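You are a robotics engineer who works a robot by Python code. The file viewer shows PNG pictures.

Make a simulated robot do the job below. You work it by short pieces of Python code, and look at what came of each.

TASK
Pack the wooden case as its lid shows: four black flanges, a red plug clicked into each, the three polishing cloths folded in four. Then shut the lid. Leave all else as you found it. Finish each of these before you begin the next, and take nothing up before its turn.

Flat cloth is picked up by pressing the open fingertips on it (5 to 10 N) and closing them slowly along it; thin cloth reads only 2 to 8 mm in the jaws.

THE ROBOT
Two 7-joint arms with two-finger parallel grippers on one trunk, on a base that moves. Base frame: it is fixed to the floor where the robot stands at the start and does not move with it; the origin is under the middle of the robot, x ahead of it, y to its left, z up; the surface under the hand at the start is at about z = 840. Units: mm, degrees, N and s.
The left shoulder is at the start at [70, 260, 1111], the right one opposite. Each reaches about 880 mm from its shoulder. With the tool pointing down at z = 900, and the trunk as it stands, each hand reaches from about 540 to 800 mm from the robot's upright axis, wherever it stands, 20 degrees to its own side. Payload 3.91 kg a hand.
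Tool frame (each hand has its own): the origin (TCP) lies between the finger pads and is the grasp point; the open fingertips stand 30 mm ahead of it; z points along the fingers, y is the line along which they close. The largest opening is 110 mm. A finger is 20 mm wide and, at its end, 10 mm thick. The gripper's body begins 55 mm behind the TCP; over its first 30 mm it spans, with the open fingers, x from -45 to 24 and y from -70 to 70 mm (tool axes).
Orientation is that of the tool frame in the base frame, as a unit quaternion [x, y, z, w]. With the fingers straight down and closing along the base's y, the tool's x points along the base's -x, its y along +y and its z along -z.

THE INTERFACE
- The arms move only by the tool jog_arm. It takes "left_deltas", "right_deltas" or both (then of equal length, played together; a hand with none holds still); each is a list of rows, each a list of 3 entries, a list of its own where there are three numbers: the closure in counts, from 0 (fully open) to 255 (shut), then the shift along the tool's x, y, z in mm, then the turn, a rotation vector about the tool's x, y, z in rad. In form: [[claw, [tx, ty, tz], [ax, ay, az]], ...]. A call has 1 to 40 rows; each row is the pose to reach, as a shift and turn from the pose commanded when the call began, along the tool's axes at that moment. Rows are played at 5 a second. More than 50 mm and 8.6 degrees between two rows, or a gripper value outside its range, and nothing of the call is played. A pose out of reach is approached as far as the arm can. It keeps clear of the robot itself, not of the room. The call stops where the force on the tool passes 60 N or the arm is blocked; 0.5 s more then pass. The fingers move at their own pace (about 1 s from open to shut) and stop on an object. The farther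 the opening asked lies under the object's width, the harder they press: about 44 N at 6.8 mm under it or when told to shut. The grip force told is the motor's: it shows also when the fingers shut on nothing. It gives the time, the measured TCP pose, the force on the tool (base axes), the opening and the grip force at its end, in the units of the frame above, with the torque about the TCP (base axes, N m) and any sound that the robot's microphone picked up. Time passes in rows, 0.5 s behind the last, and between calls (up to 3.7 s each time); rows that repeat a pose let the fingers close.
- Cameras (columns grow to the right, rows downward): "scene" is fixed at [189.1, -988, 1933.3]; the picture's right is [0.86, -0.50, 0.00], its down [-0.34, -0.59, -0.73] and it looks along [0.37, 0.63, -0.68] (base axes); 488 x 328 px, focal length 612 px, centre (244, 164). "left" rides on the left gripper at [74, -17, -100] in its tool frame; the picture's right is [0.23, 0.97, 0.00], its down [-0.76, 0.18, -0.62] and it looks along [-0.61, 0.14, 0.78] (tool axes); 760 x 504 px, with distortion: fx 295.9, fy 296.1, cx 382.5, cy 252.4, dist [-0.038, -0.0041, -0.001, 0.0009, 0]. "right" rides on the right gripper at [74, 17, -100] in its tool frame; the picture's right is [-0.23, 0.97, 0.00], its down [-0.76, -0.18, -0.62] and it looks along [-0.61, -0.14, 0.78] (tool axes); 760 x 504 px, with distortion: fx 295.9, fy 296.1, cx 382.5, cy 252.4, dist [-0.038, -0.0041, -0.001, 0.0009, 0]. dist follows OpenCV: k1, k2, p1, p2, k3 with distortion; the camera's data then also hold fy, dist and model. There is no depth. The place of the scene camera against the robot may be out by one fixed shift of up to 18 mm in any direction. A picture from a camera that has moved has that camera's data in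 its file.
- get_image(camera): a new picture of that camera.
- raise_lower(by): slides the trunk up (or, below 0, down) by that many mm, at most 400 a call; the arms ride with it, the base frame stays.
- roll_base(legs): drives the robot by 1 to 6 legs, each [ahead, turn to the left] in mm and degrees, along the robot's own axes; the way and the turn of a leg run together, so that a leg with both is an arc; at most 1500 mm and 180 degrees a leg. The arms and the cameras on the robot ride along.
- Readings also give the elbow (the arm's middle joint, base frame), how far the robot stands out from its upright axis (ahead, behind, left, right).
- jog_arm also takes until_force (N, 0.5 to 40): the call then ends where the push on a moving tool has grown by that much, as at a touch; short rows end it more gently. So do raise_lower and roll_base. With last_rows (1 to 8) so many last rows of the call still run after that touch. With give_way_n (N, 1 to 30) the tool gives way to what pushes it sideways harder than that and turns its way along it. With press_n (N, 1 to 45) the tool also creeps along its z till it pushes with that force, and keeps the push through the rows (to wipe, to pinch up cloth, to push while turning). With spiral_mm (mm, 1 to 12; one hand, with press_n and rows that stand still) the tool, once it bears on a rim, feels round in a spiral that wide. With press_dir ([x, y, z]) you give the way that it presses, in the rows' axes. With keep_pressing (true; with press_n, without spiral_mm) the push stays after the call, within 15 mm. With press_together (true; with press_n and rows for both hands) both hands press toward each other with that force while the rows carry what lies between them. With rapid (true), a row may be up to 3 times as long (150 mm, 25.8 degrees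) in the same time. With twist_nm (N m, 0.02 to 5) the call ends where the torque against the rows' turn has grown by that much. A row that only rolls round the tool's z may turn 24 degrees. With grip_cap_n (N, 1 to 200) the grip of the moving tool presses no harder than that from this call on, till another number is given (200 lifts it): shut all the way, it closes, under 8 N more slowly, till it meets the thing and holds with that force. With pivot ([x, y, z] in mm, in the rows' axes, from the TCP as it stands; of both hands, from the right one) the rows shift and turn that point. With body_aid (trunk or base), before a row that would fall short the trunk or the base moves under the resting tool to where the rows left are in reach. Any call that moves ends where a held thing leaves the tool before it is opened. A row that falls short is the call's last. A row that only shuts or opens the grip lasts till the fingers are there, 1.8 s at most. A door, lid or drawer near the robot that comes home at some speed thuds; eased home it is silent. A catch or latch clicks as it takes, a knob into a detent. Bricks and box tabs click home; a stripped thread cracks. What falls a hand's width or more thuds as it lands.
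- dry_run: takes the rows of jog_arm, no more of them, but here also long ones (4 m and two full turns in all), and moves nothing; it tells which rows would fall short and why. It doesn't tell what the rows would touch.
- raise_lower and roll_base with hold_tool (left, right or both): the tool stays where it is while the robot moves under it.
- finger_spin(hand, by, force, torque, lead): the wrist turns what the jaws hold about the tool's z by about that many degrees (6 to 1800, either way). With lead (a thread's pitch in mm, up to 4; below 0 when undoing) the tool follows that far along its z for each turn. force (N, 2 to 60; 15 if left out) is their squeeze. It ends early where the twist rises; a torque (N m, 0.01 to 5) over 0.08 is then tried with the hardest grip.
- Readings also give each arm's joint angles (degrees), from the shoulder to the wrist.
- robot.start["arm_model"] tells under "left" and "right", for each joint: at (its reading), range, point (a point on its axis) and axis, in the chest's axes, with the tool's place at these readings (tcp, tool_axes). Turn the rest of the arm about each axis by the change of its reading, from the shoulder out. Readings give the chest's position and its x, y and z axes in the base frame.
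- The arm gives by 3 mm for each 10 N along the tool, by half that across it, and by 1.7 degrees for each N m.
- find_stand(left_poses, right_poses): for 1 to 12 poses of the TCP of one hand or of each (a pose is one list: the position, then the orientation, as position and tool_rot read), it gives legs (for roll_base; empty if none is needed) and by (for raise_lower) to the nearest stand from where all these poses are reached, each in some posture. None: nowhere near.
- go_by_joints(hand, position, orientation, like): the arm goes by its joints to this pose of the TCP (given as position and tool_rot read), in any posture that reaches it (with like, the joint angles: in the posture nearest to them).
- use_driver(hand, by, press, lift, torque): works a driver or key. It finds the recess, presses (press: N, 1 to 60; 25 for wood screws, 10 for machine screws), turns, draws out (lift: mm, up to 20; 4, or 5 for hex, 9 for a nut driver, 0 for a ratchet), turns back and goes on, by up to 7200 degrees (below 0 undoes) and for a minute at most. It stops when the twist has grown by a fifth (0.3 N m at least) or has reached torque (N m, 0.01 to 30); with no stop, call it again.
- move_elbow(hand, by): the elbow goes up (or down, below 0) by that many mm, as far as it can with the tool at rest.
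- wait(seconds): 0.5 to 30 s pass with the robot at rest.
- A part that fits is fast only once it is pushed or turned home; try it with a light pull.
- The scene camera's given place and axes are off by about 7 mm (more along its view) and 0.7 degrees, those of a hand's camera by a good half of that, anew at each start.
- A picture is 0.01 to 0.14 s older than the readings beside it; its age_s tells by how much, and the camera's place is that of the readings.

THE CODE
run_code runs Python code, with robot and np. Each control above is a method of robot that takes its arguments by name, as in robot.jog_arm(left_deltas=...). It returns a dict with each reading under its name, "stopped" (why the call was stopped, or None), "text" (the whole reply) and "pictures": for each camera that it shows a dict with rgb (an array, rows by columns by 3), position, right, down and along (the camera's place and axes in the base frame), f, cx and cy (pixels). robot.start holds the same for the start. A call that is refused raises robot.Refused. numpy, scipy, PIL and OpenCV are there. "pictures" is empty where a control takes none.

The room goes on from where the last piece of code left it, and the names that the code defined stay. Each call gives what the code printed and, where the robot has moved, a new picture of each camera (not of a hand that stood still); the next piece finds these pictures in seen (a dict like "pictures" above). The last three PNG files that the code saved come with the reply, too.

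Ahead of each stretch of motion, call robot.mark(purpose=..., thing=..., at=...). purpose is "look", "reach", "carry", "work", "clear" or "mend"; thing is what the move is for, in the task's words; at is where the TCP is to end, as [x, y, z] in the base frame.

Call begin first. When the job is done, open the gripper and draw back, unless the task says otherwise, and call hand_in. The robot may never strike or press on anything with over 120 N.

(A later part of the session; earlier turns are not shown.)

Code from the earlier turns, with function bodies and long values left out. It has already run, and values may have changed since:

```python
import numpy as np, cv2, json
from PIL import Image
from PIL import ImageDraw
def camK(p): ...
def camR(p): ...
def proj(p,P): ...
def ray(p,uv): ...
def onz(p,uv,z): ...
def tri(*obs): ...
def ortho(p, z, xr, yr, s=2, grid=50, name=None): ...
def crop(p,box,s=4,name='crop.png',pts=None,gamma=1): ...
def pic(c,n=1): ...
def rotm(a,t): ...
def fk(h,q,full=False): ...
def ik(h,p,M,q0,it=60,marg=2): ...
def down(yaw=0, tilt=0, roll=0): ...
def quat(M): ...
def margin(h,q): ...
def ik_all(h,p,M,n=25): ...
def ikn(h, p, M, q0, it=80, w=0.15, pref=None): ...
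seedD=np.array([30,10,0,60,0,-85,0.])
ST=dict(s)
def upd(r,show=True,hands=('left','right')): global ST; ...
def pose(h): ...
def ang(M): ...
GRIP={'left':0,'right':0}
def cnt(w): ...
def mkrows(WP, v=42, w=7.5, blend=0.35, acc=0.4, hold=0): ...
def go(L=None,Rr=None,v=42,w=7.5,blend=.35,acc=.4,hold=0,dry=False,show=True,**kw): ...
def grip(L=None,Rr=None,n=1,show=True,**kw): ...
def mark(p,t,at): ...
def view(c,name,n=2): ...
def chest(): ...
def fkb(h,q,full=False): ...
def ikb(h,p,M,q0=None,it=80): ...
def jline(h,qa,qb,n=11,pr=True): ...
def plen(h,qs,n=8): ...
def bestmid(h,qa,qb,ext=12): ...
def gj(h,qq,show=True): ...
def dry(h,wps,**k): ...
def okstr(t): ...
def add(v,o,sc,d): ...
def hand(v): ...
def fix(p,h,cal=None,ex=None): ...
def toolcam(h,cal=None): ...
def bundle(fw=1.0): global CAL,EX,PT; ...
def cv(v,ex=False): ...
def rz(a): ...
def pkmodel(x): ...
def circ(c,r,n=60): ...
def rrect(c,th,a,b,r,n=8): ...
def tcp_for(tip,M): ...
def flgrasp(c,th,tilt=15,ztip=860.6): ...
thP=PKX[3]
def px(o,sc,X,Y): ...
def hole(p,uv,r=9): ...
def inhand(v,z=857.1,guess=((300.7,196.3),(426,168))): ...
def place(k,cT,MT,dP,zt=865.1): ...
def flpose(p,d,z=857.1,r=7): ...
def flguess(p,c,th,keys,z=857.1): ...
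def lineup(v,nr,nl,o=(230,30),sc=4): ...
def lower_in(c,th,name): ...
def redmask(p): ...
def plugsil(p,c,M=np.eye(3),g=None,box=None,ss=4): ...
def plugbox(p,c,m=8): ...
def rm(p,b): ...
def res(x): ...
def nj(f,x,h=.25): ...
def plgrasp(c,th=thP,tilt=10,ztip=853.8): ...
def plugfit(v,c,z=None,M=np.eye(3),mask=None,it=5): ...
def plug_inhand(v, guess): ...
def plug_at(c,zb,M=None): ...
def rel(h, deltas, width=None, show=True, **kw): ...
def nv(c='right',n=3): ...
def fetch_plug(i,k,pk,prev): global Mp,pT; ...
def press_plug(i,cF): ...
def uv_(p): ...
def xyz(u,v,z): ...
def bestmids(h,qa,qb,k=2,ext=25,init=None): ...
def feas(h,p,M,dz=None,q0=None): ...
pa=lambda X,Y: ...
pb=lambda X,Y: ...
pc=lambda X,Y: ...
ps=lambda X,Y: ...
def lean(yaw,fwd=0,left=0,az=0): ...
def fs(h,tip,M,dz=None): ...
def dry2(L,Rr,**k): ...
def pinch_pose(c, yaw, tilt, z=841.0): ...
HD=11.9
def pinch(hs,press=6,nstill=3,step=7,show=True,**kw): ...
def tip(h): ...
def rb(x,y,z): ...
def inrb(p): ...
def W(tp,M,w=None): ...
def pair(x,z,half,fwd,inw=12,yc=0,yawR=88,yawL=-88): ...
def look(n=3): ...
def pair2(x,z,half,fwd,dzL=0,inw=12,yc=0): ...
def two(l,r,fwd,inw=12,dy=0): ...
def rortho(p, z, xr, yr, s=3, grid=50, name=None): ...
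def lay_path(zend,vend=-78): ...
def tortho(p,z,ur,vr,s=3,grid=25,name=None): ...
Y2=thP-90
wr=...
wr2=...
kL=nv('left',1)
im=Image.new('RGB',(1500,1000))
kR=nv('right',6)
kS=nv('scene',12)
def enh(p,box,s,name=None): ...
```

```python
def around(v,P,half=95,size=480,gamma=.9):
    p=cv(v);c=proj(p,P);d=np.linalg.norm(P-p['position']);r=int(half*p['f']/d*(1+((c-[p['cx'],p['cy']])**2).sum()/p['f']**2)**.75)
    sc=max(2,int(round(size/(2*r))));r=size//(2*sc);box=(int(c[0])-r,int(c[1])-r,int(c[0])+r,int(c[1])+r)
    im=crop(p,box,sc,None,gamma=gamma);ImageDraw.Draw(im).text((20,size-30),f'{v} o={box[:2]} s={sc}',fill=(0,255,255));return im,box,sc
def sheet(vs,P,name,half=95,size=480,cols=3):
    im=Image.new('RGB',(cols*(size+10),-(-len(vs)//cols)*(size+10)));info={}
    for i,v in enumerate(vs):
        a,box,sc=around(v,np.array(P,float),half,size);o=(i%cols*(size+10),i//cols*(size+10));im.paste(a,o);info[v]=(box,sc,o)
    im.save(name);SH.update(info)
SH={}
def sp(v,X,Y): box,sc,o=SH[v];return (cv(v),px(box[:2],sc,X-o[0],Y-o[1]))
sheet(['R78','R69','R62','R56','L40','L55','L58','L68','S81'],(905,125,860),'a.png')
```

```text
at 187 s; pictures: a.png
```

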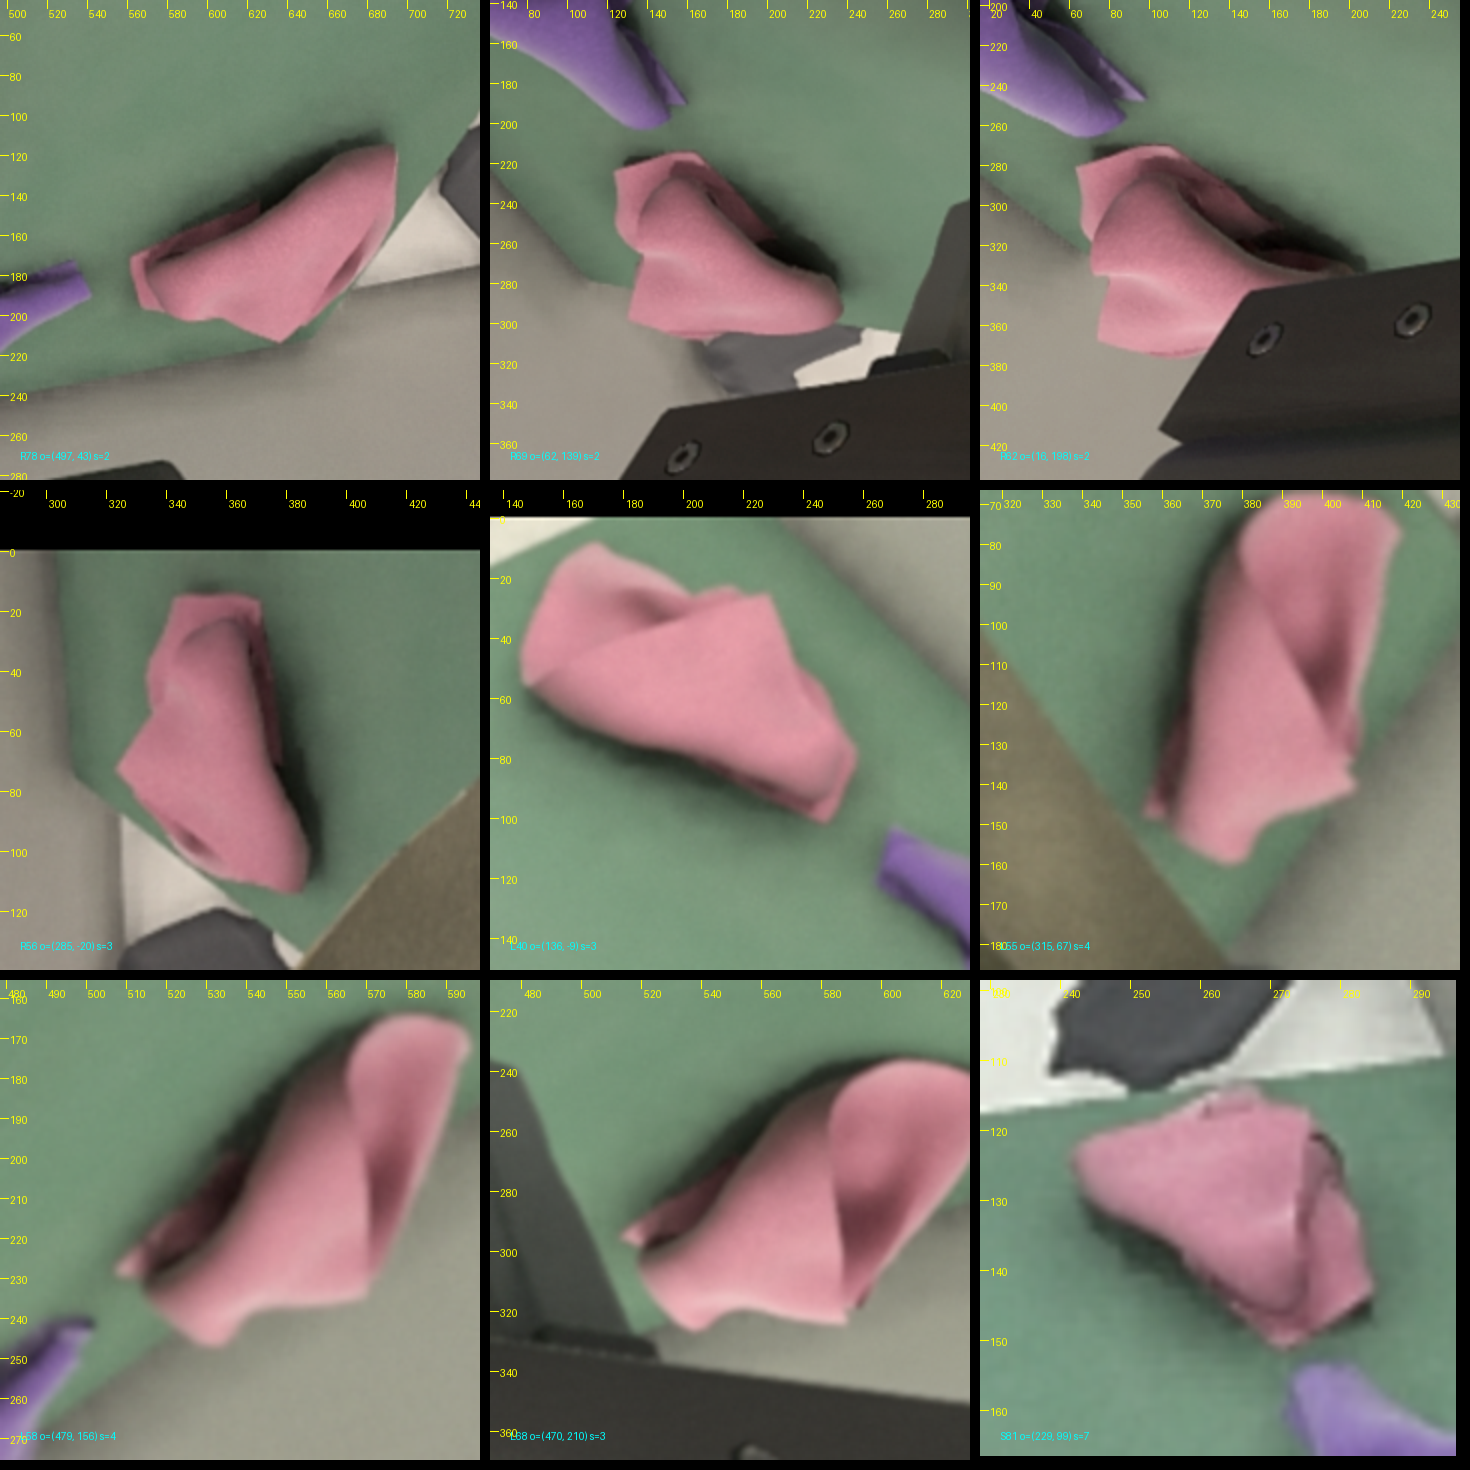

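```python
e_,er=tri(sp('L40',770,596),sp('R56',117,768),sp('R78',280,342),sp('L55',1356,787),sp('R69',628,320),sp('L68',847,1323));print('e',e_,uv_(e_),inrb(e_),er)
f_,er=tri(sp('L40',857,752),sp('R56',174,597),sp('R78',140,308),sp('R69',614,172),sp('R62',1076,166),sp('S81',1375,1295));print('f',f_,uv_(f_),inrb(f_),er)
g_,er=tri(sp('L40',829,823),sp('R56',260,597),sp('R78',130,258),sp('R69',695,153),sp('S81',1283,1347));print('g',g_,uv_(g_),inrb(g_),er)
h_,er=tri(sp('L40',526,683),sp('R56',303,890),sp('R78',394,148),sp('R69',842,305));print('h',h_,uv_(h_),inrb(h_),er)
for h in('left','right'): print(h,'shoulder',rb(70,260 if h=='left' else -260,0))
def feas(h,p,M,dz=None,q0=None):
    c,A=chest();c=c.copy()
    if dz is not None: c[2]=1110.6+dz
    q,e=ikn(h,A.T@(np.array(p,float)-c),A.T@M,seedD if q0 is None else q0,35);return q,e
for dz in (200,120,40,-40):
    print(dz,'f',[fs('right',f_+[-5,5,0],down(21,t),dz) for t in (30,40,50)]);print(dz,'e',[fs('right',e_,down(25,t),dz) for t in (45,55,65)])
```

```text
e [944.58 128.55 905.14] [855.5 420.6 905.1] [885.38 -62.51 905.14] [1.4, 2.7, 3.1, 1.6, 1.8, 2.5]
f [943.46  75.65 850.36] [871.1 370.1 850.4] [ 873.35 -114.04  850.36] [2.8, 3.7, 3.7, 2.3, 1.4, 4.8]
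g [901.3   74.08 840.98] [831.6 355.3 841. ] [ 831.77 -106.86  840.98] [1.8, 1.9, 2.8, 2.0, 3.3]
h [879.01 198.92 857.12] [771.  466.7 857.1] [835.77  19.89 857.12] [3.2, 1.8, 3.4, 0.9]
left shoulder [ 80.15 275.55   0.  ]
right shoulder [ 187.63 -233.22    0.  ]
200 f ['short 63', 'short 41', 'short 31']
200 e ['short 37', 'short 26', 'short 22']
120 f ['short 37', 'short 15', 'm 15 [60, -8, -17, 20, -3, -31, 13]']
120 e ['short 14', 'm 13 [64, -10, -17, 20, -4, -29, 13]', 'm 15 [57, -8, -22, 30, -1, -22, 16]']
40 f ['short 22', 'm 15 [68, -8, -11, 25, -6, -52, 12]', 'm 18 [58, -5, -18, 42, -7, -49, 18]']
40 e ['m 11 [74, -12, -9, 18, -5, -47, 8]', 'm 16 [63, -7, -19, 39, -9, -45, 18]', 'm 18 [57, -5, -24, 46, -4, -37, 20]']
-40 f ['short 14', 'm 15 [70, -8, -9, 35, -9, -65, 13]', 'm 18 [61, -5, -14, 50, -9, -60, 17]']
-40 e ['m 12 [77, -11, -9, 26, -9, -58, 12]', 'm 15 [67, -8, -15, 44, -11, -55, 18]', 'm 18 [61, -5, -21, 53, -8, -47, 21]']
at 187 s; pictures: none, as the robot has not moved
```

```python
mark('clear','cream polishing cloth',xyz(750,-33,960))
GRIP['right']=int(cnt(24))
upd(robot.jog_arm(right_deltas=[[c,[0,0,0],[0,0,0]] for c in (232,215,GRIP['right'])]),False)
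wr=[W(xyz(757,-33,925),lean(Y2,8,0,thP))]
go(Rr=wr,v=25)
kR=nv('right',3);kS=nv('scene',3);print(kR,kS)
tortho(cv(kR),853,(610,825),(-135,70),4,25,'a.png')
crop(cv(kS),(200,200,330,310),8,'b.png')
```

```text
t 191.1 stopped: None ["right joints allow a turn about the tool's z of: [130.0, -150.0]"] chest [65.3, 6.7, 1410.6]
  right [703.9, -269.2, 954.2] ypr [-108.6, 0.4, 7.9] F [0.2, 0.1, -0.2] T [-0.01, 0.02, -0.01] w 24.0 g 0.2 q [24, 8, 11, 82, 1, -100, 107]
R89 S90
at 191 s; pictures: scene, right, a.png, b.png
```

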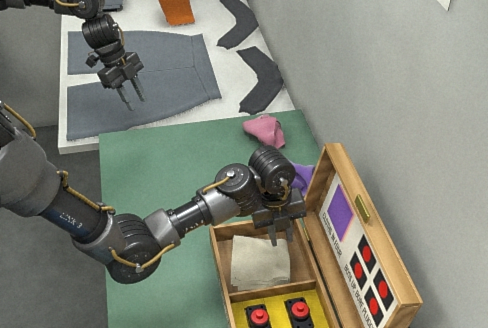

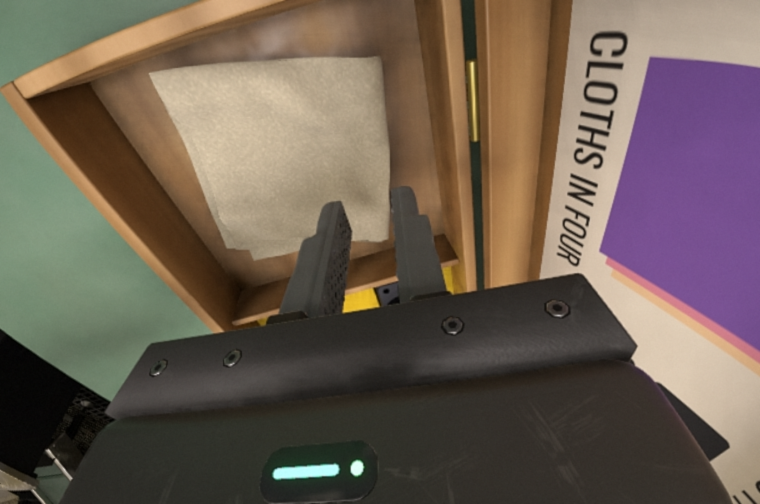

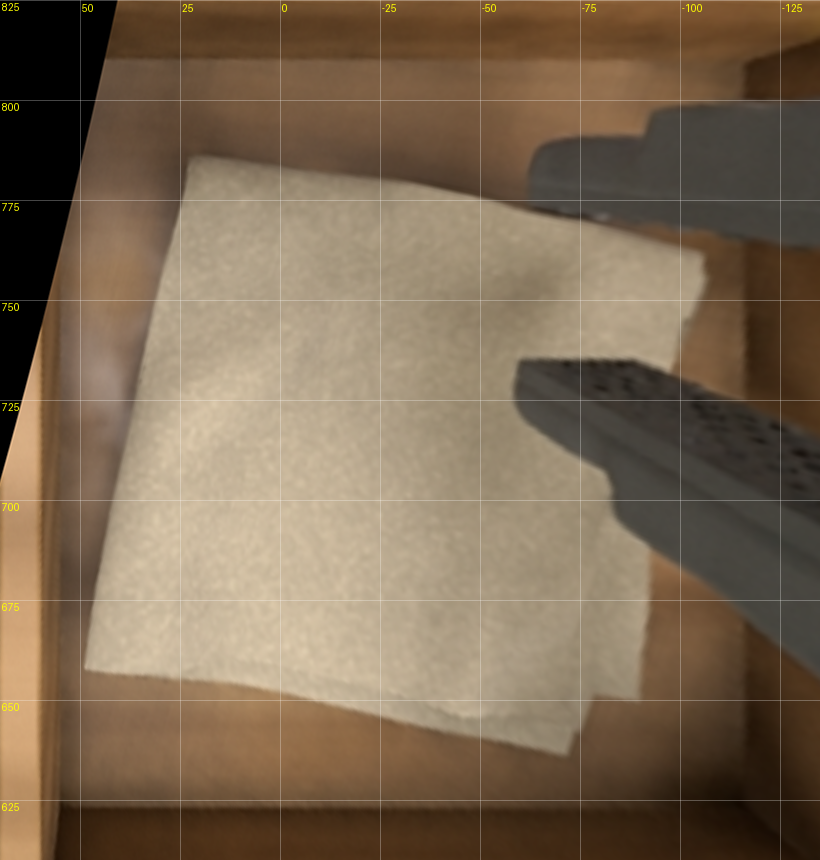

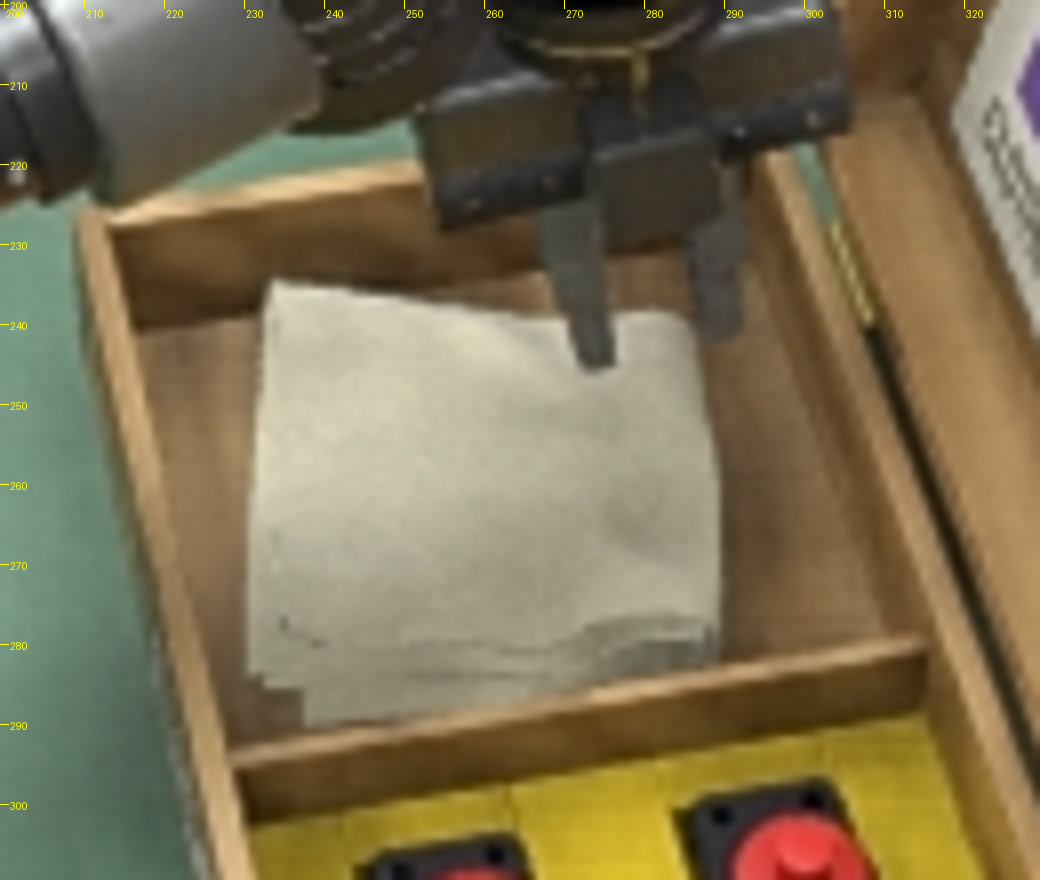

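```python
MRp=down(25,52)
wr=[W(xyz(715,40,965),lean(-65,20,0,thP),30),W(rb(715,-110,975),MRp,44)]
ML=lean(-88+HD,15,-45,HD);wl=[W(rb(590,175,960),lean(-84+HD,12,-32,HD)),W(rb(575,170,960),ML,50)]
print(dry2(wl,wr))
for dz in(300,200,90):
    for h,w in(('left',wl[-1]),('right',wr[-1])):
        q,e=feas(h,w[0],w[1],dz,np.array(ST[h+'_joint angles']) if h=='left' else None);print(dz,h,q.round(0),round(e,1),margin(h,q).min().round(0))
```

```text
[21] every row is in reach
300 left [ 57.  42. -80.  80. -39.  12.  26.] 0.0 45.0
300 right [ 26.   3. -24.  78.  -3. -50.  17.] 0.0 26.0
200 left [ 66.  47. -79.  93. -45.  10.  37.] 0.0 39.0
200 right [ 29.   1. -18.  91. -10. -66.  18.] 0.0 24.0
90 left [ 79.  50. -79. 101. -51.  13.  49.] 0.0 33.0
90 right [ 36.  -7. -10.  99.  -6. -83.   5.] 0.0 16.0
at 191 s; pictures: scene
```

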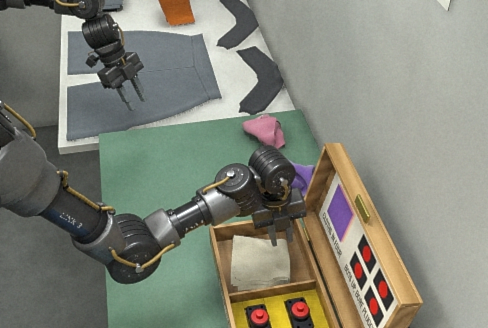

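```python
MRp=down(25,55);DZ=205
pre=e_+rz(25)@[-45,0,0]+[0,0,45]
wr=[W(xyz(712,45,985),lean(-65,22,0,thP),30),W(rb(725,-150,1080),down(10,45),44),W(pre+[0,0,DZ],MRp)]
wl=[W(rb(595,175,960),lean(-82+HD,11,-28,HD)),W(rb(585,172,960),lean(-86+HD,13,-38,HD)),W(rb(575,170,960),ML,50)]
t=dry2(wl,wr);print(t)
if 'every' in t:
    mark('reach','pink polishing cloth',tcp_for(pre,MRp))
    go(L=wl,Rr=wr);print(ST['right_elbow'],ST['left_elbow'])
    k0=nv('right',2)
    if ST['right_elbow'][2]-DZ>940:
        upd(robot.raise_lower(by=-DZ,hold_tool='left'));print(ST['right_elbow'],ST['left_elbow'])
        K=look(2);print(k0)
        sheet([k0]+K,e_,'a.png',80,720,2)
```

```text
[23] every row is in reach
t 196.0 stopped: None ["left joints allow a turn about the tool's z of: [230.0, -170.0]", "right joints allow a turn about the tool's z of: [140.0, -320.0]"] chest [65.3, 6.9, 1410.8]
  left [583.2, 312.0, 980.3] ypr [-90.1, 43.5, 19.0] F [0.2, 0.0, 0.2] T [0.01, 0.03, 0.01] w 49.4 g 0.1 q [54, 41, -75, 80, -42, 10, 24]
  right [880.3, 98.5, 1174.2] ypr [25.0, 55.1, 0.5] F [0.0, 0.3, -1.6] T [0.05, -0.18, -0.05] w 44.0 g 0.2 q [61, 7, -43, 58, -27, -48, 58]
[527.0, -185.0, 1249.0] [280.0, 549.0, 1239.0]
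t 199.7 stopped: None [] chest [65.2, 6.8, 1206.2]
  left [582.7, 311.6, 981.2] ypr [-90.1, 43.5, 19.0] F [0.3, 0.0, 0.2] T [0.01, 0.05, 0.0] w 49.4 g 0.1 q [72, 48, -68, 100, -58, 10, 46]
  right [880.6, 98.2, 969.5] ypr [24.9, 55.1, 0.6] F [0.1, 0.9, -1.5] T [-0.01, -0.14, -0.11] w 44.0 g 0.0 q [62, 7, -44, 58, -27, -47, 59]
[529.0, -187.0, 1047.0] [284.0, 588.0, 1134.0]
['L92', 'R93', 'S94']
R91
at 200 s; pictures: scene, right, left, a.png
```

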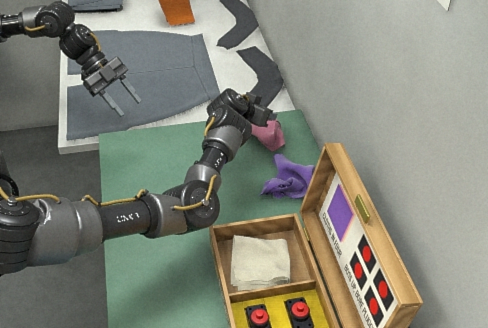

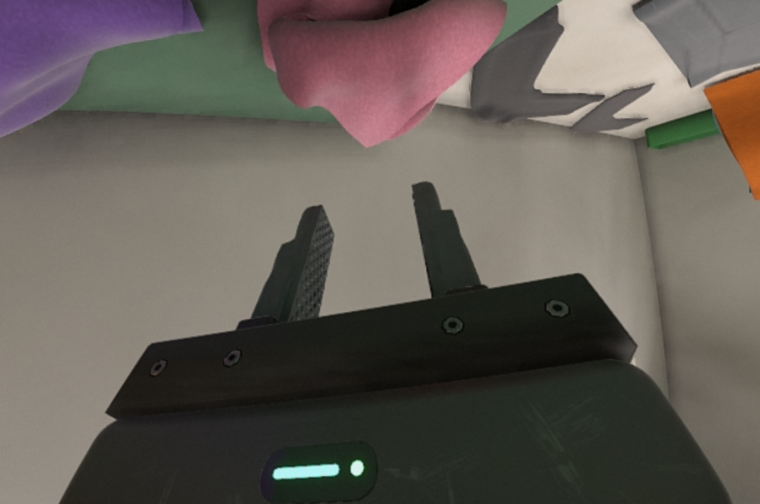

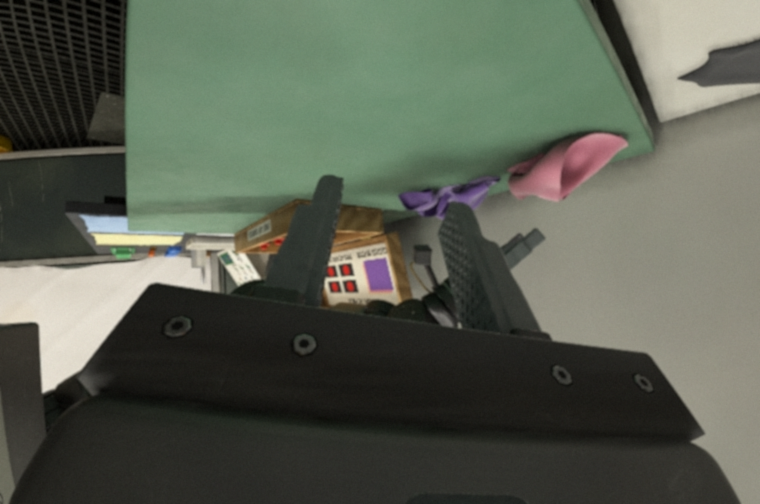

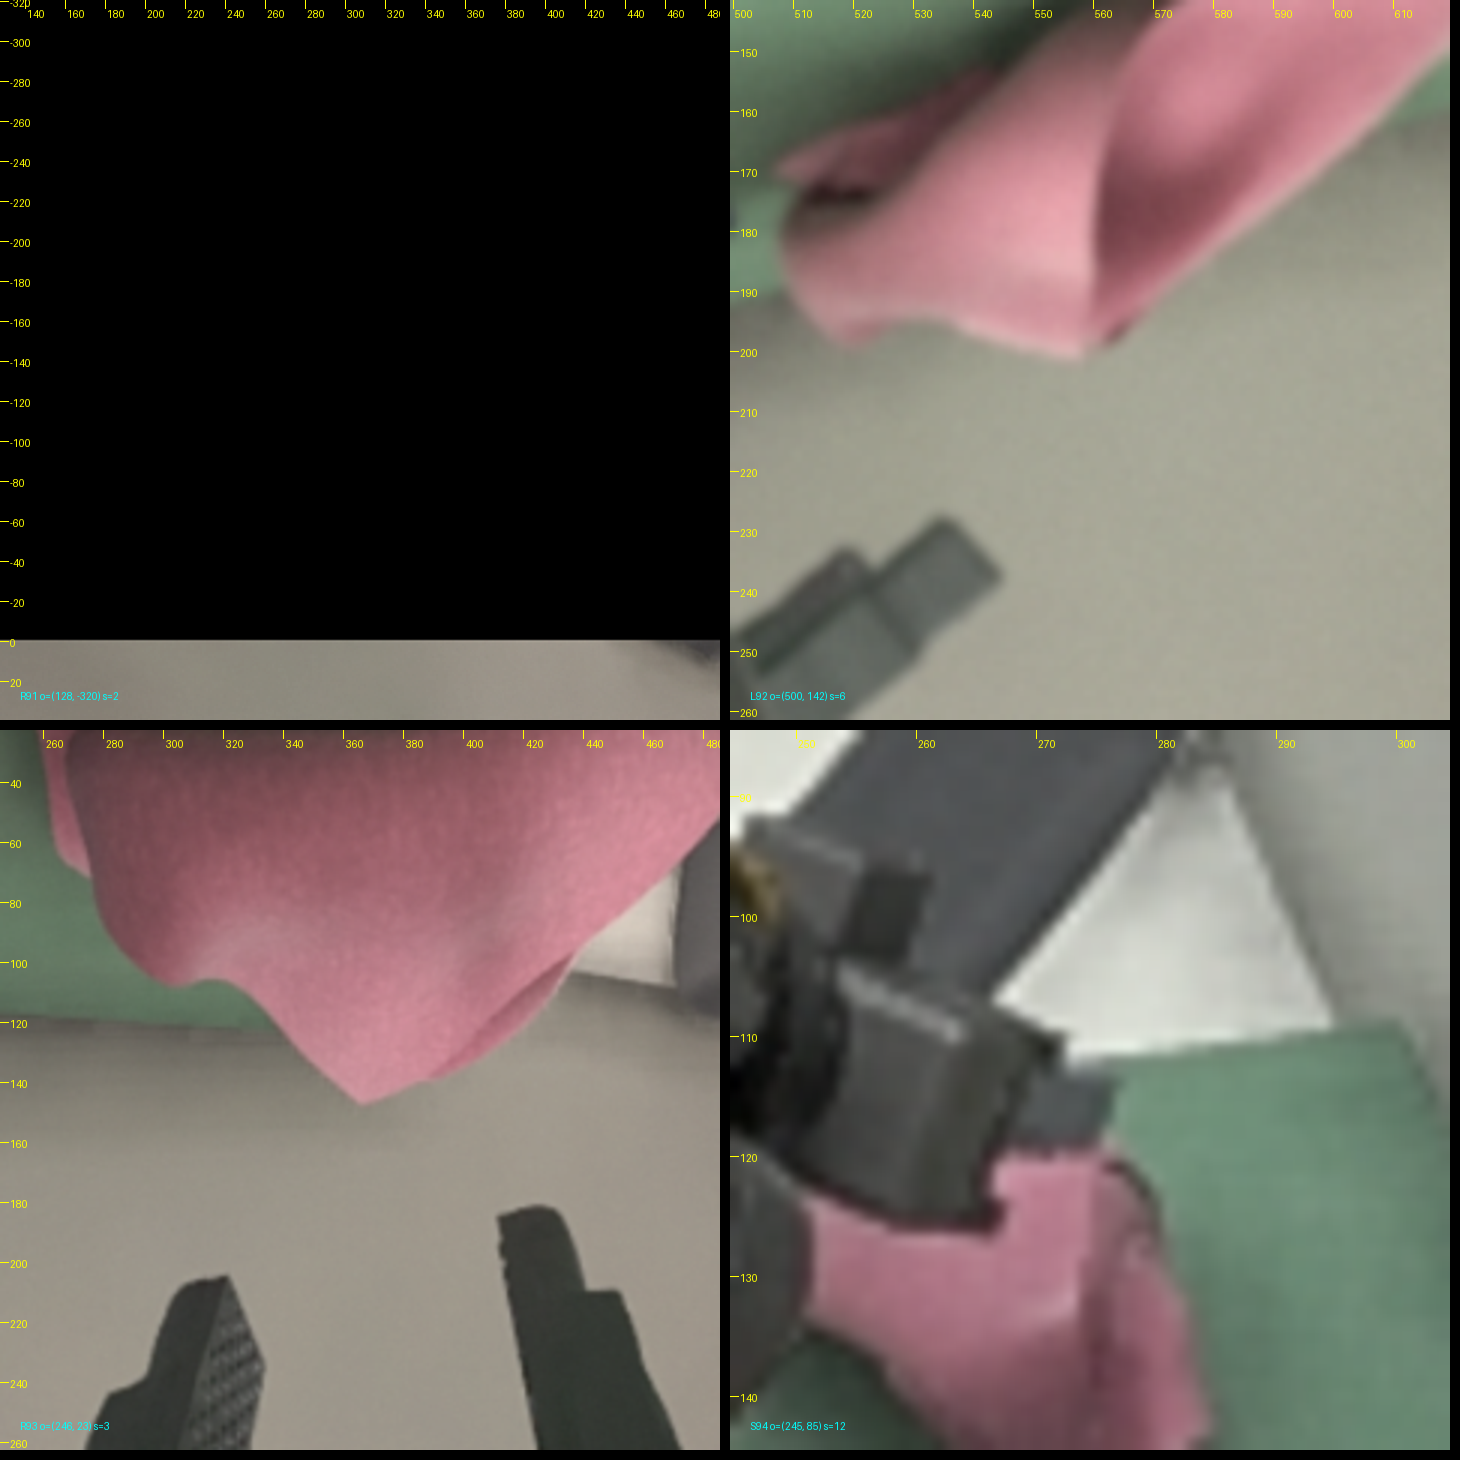

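```python
e2,er=tri(sp('R93',362,1104),sp('L92',1083,360),(cv('L40'),px((136,-9),3,770-490,596-490)),(cv('R56'),px((285,-20),3,117,768-490)));print('e',e2,er)
X,er=tri(sp('L92',1120,340),(cv('L40'),px((136,-9),3,727-490,588-490)),(cv('L55'),px((315,67),4,1357-980,750-490)));print('rim bump',X,er,proj(cv('R93'),X))
X,er=tri(sp('R93',215,980),sp('L92',925,316));print('notch',X,er)
X,er=tri(sp('R93',520,1000),(cv('L40'),px((136,-9),3,690-490,625-490)));print('left hem',X,er)
Mz=rz(-25);print('rel e (ahead,left,up):')
sheet(['L40','S81'],e2,'a.png',55,720,2)
```

```text
e [942.63 128.01 906.4 ] [1.7, 3.4, 1.2, 2.6]
rim bump [933.66 143.97 903.28] [1.2, 1.3, 0.9] [393.61 132.58]
notch [925.39  97.26 885.72] [1.3, 1.3]
left hem [905.27 147.98 903.96] [0.5, 0.5]
rel e (ahead,left,up):
at 200 s; pictures: a.png
```

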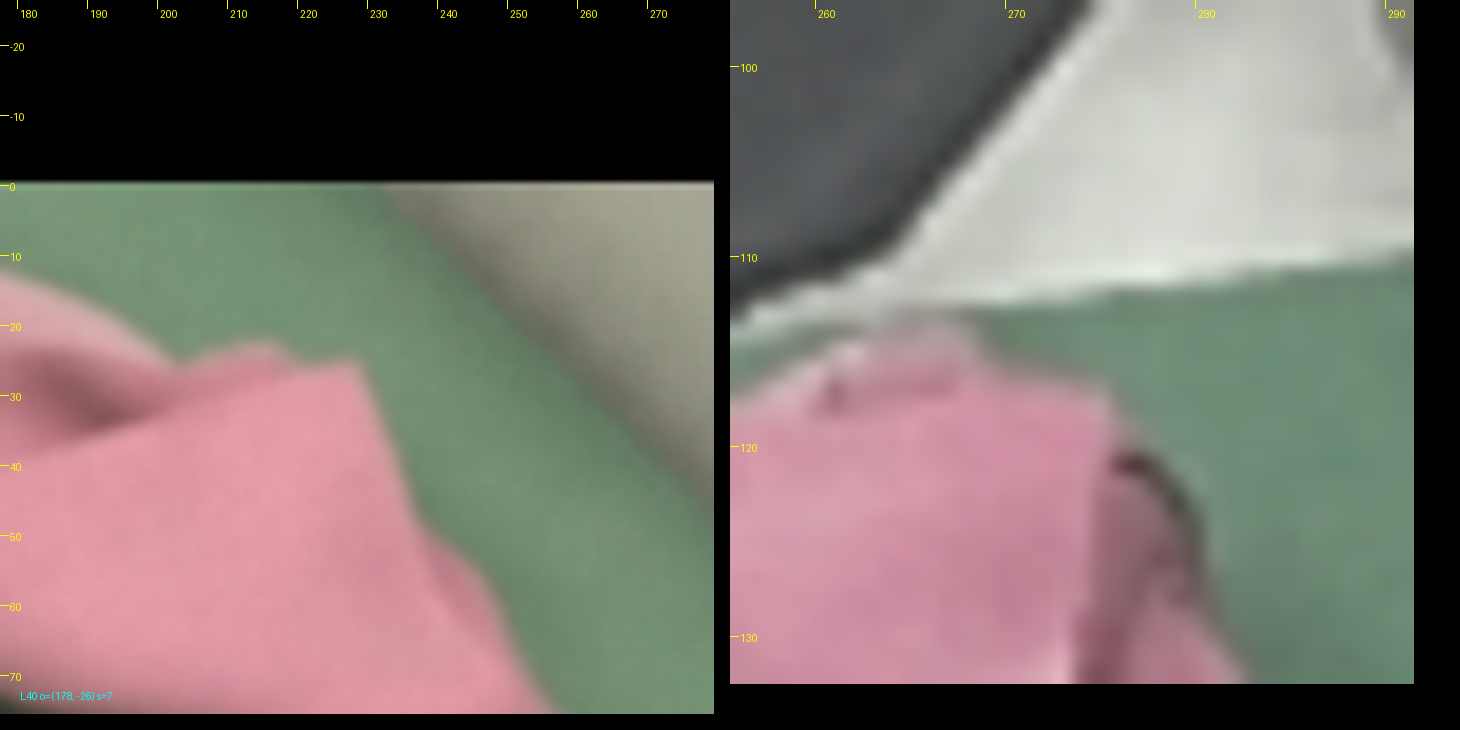

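```python
import inspect
k=look(3)
Image.fromarray(cv(k[0])['rgb']).resize((1520,1008),Image.BICUBIC).save('a.png')
Image.fromarray(cv(k[1])['rgb']).resize((1520,1008),Image.BICUBIC).save('b.png')
Image.fromarray(cv(k[2])['rgb']).resize((1464,984),Image.BICUBIC).save('c.png')
```

```text
['L95', 'R96', 'S97']
at 200 s; pictures: a.png, b.png, c.png
```

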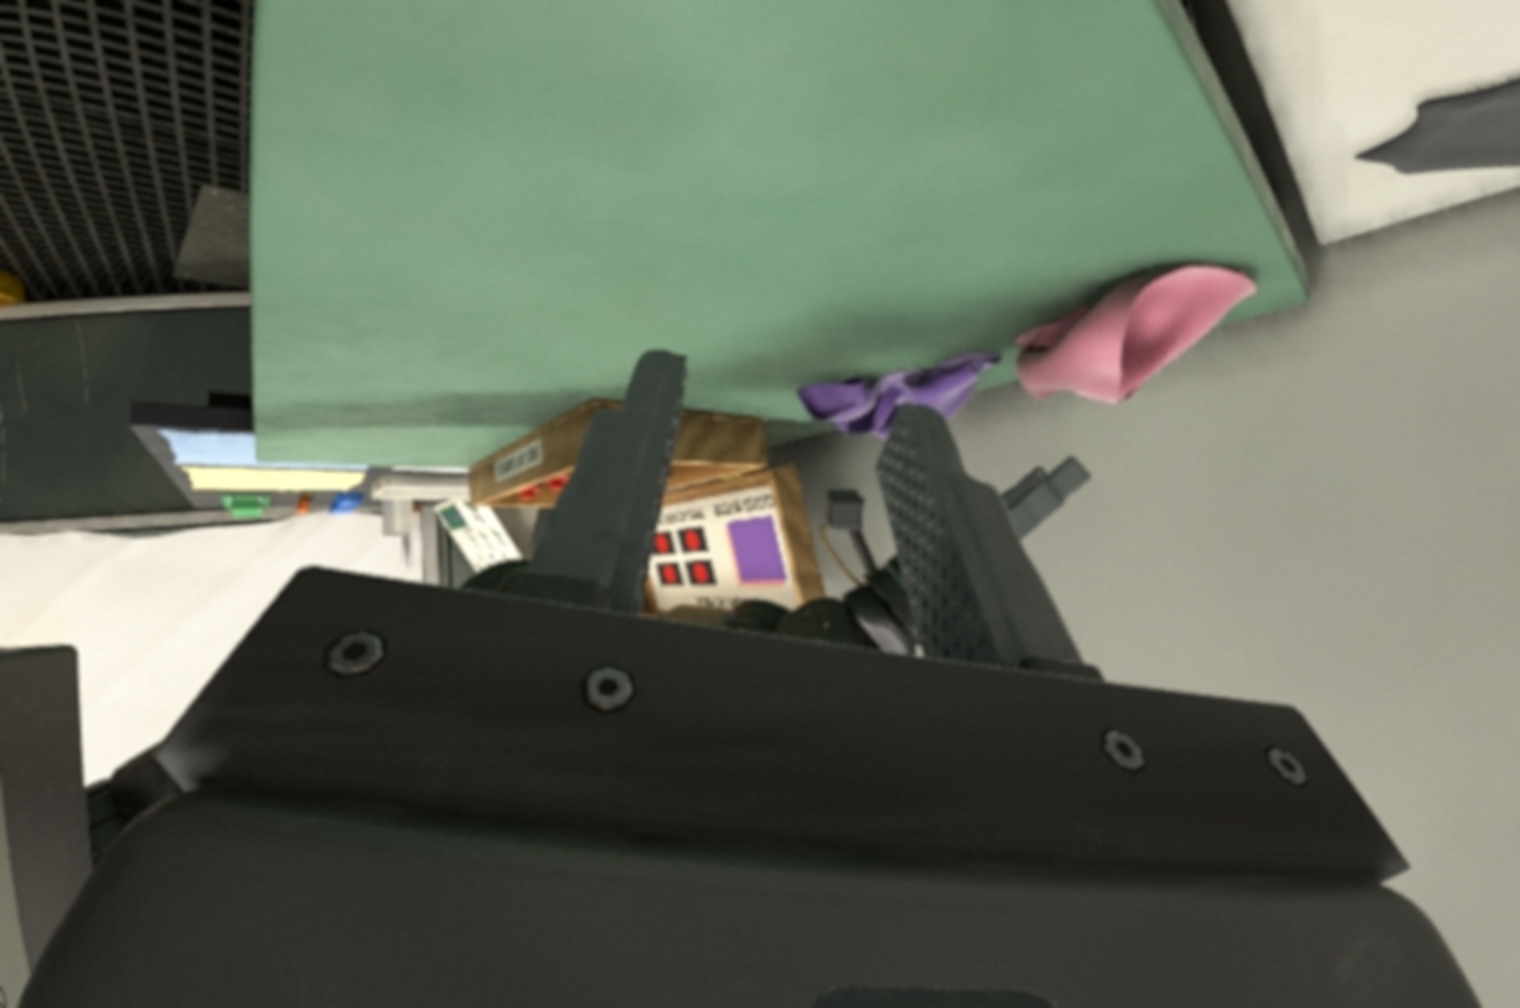

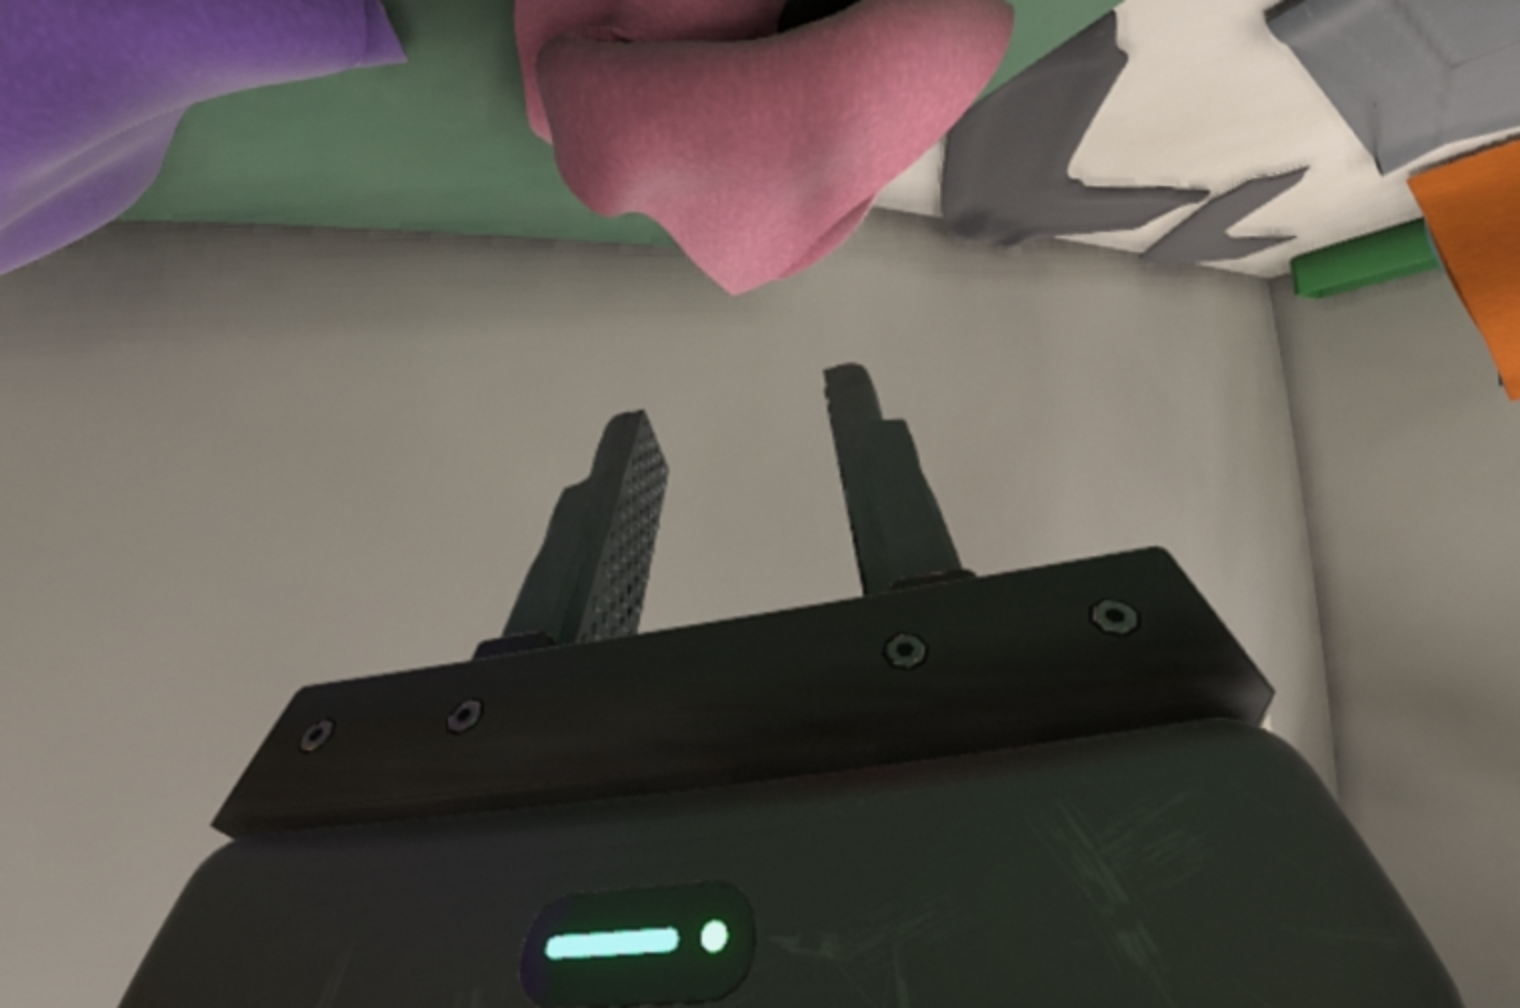

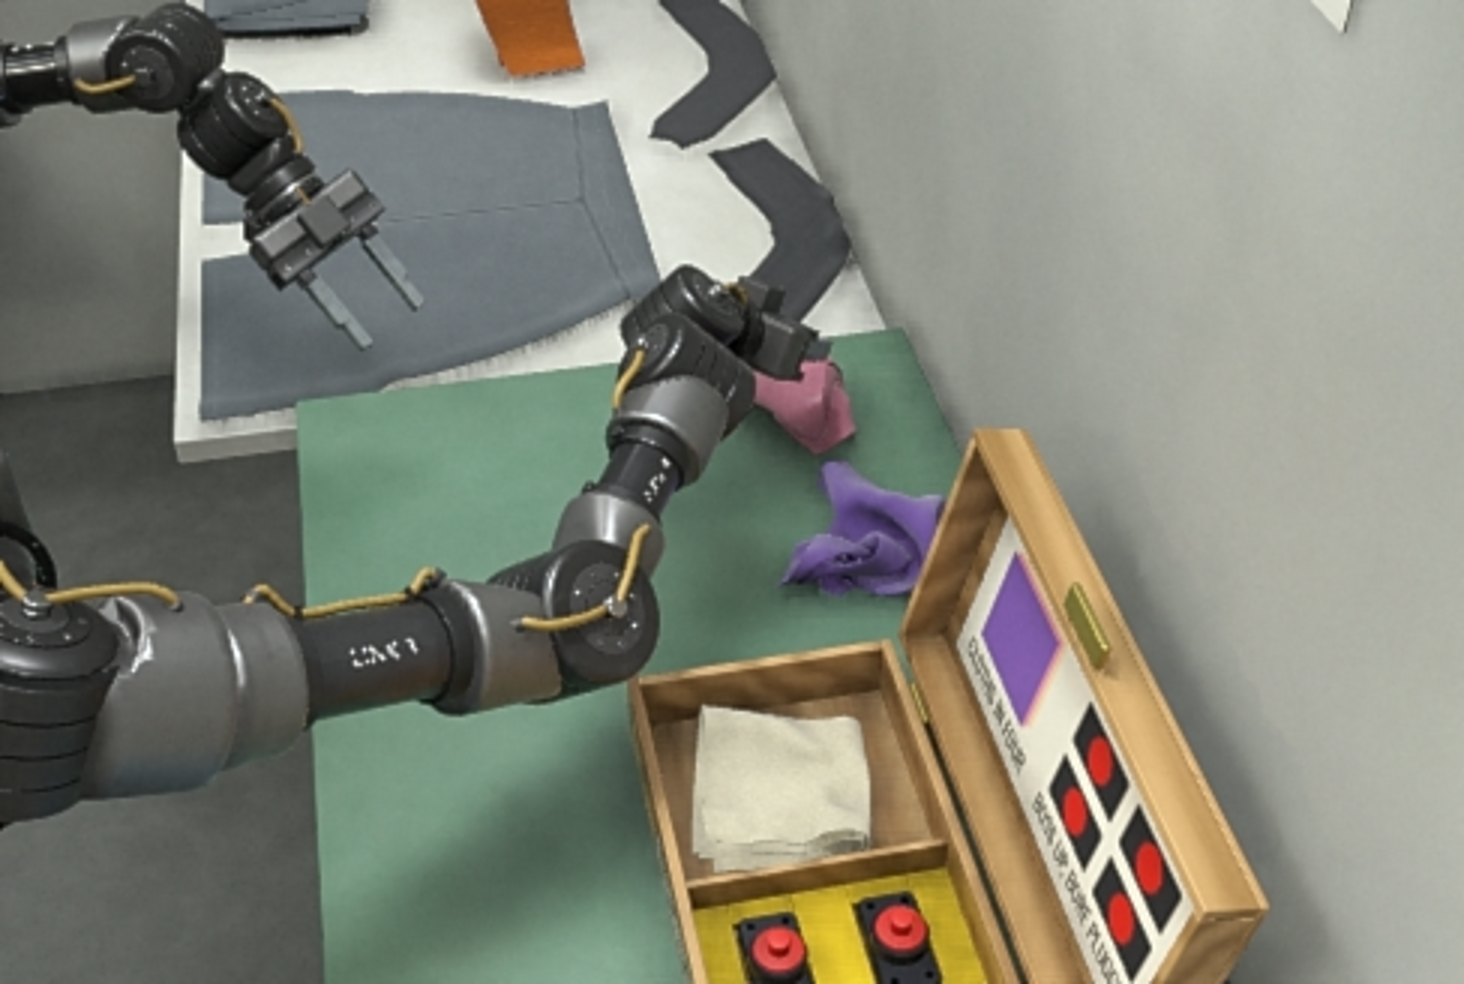

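```python
sheet(['R96','R78','R69','R62','R66','R44'],[930,105,875],'a.png',half=70,size=500)
sheet(['L95','S97','L40'],[920,125,875],'b.png',half=100,size=500)
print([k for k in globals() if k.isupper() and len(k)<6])
```

```text
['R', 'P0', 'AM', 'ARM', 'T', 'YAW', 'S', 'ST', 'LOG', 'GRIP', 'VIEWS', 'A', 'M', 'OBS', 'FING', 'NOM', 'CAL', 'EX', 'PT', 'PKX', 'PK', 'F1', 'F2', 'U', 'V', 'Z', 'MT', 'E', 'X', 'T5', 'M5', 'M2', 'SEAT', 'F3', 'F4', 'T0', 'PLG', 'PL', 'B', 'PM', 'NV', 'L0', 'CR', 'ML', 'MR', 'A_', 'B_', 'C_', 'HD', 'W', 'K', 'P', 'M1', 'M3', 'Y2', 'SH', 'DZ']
at 200 s; pictures: a.png, b.png
```

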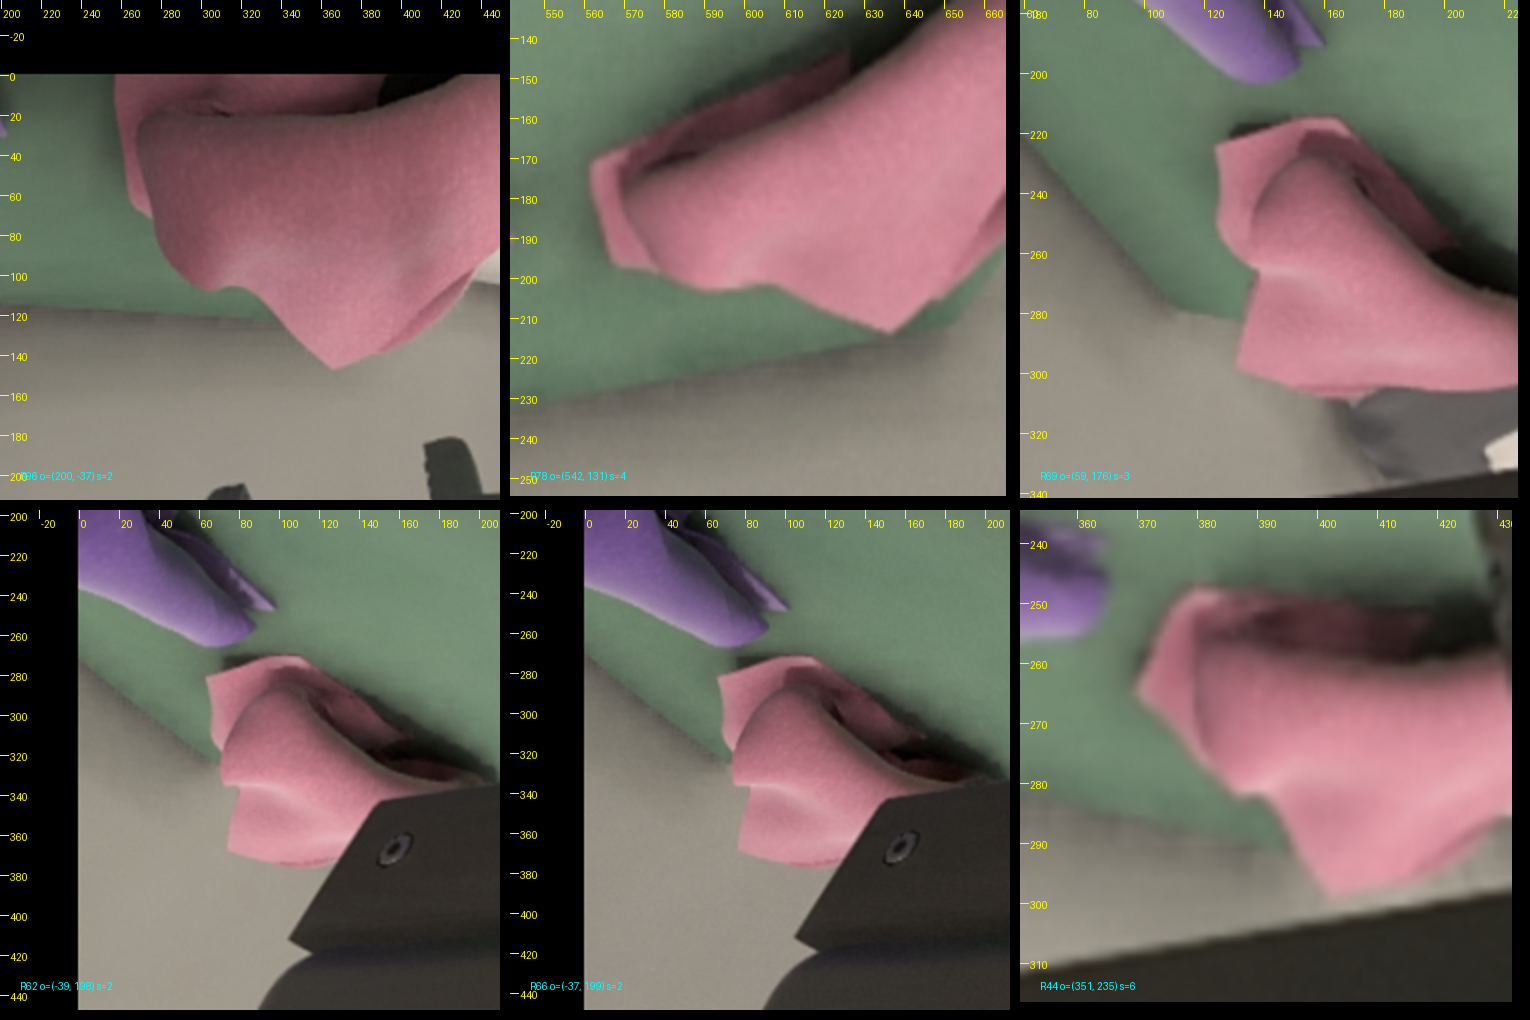

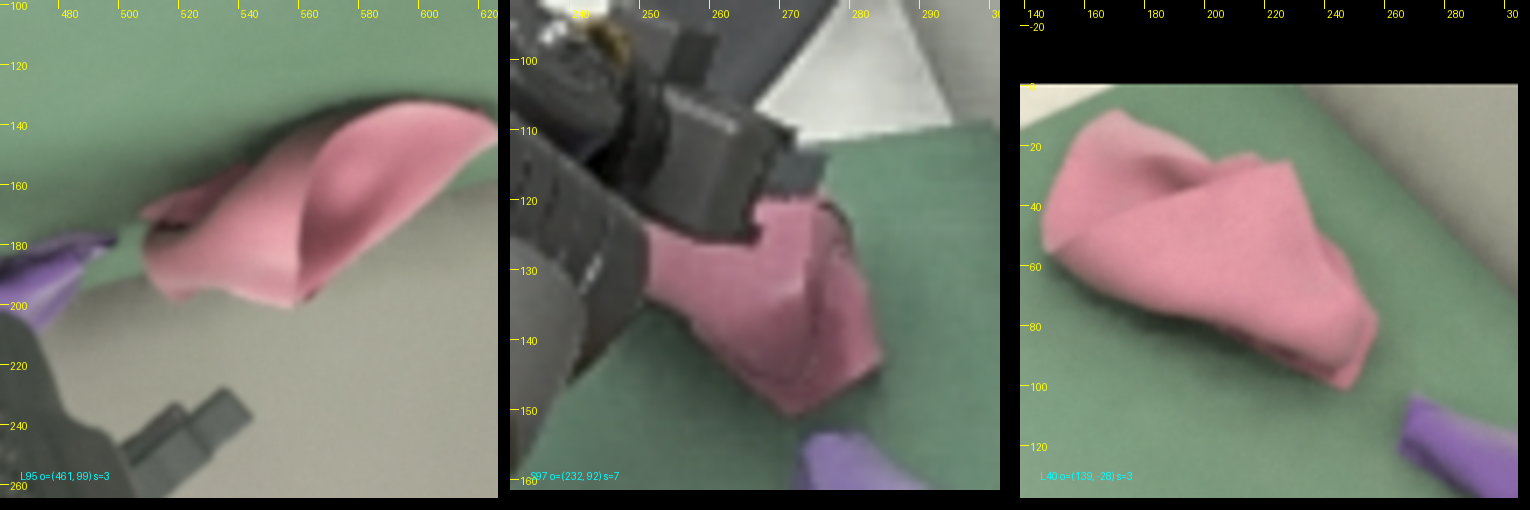

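```python
sheet(['L95','L40','R96','R69','R78','S97'],[925,145,895],'a.png',half=55,size=500)
print(e2 if 'e2' in globals() else None)
```

```text
[942.63 128.01 906.4 ]
at 200 s; pictures: a.png
```

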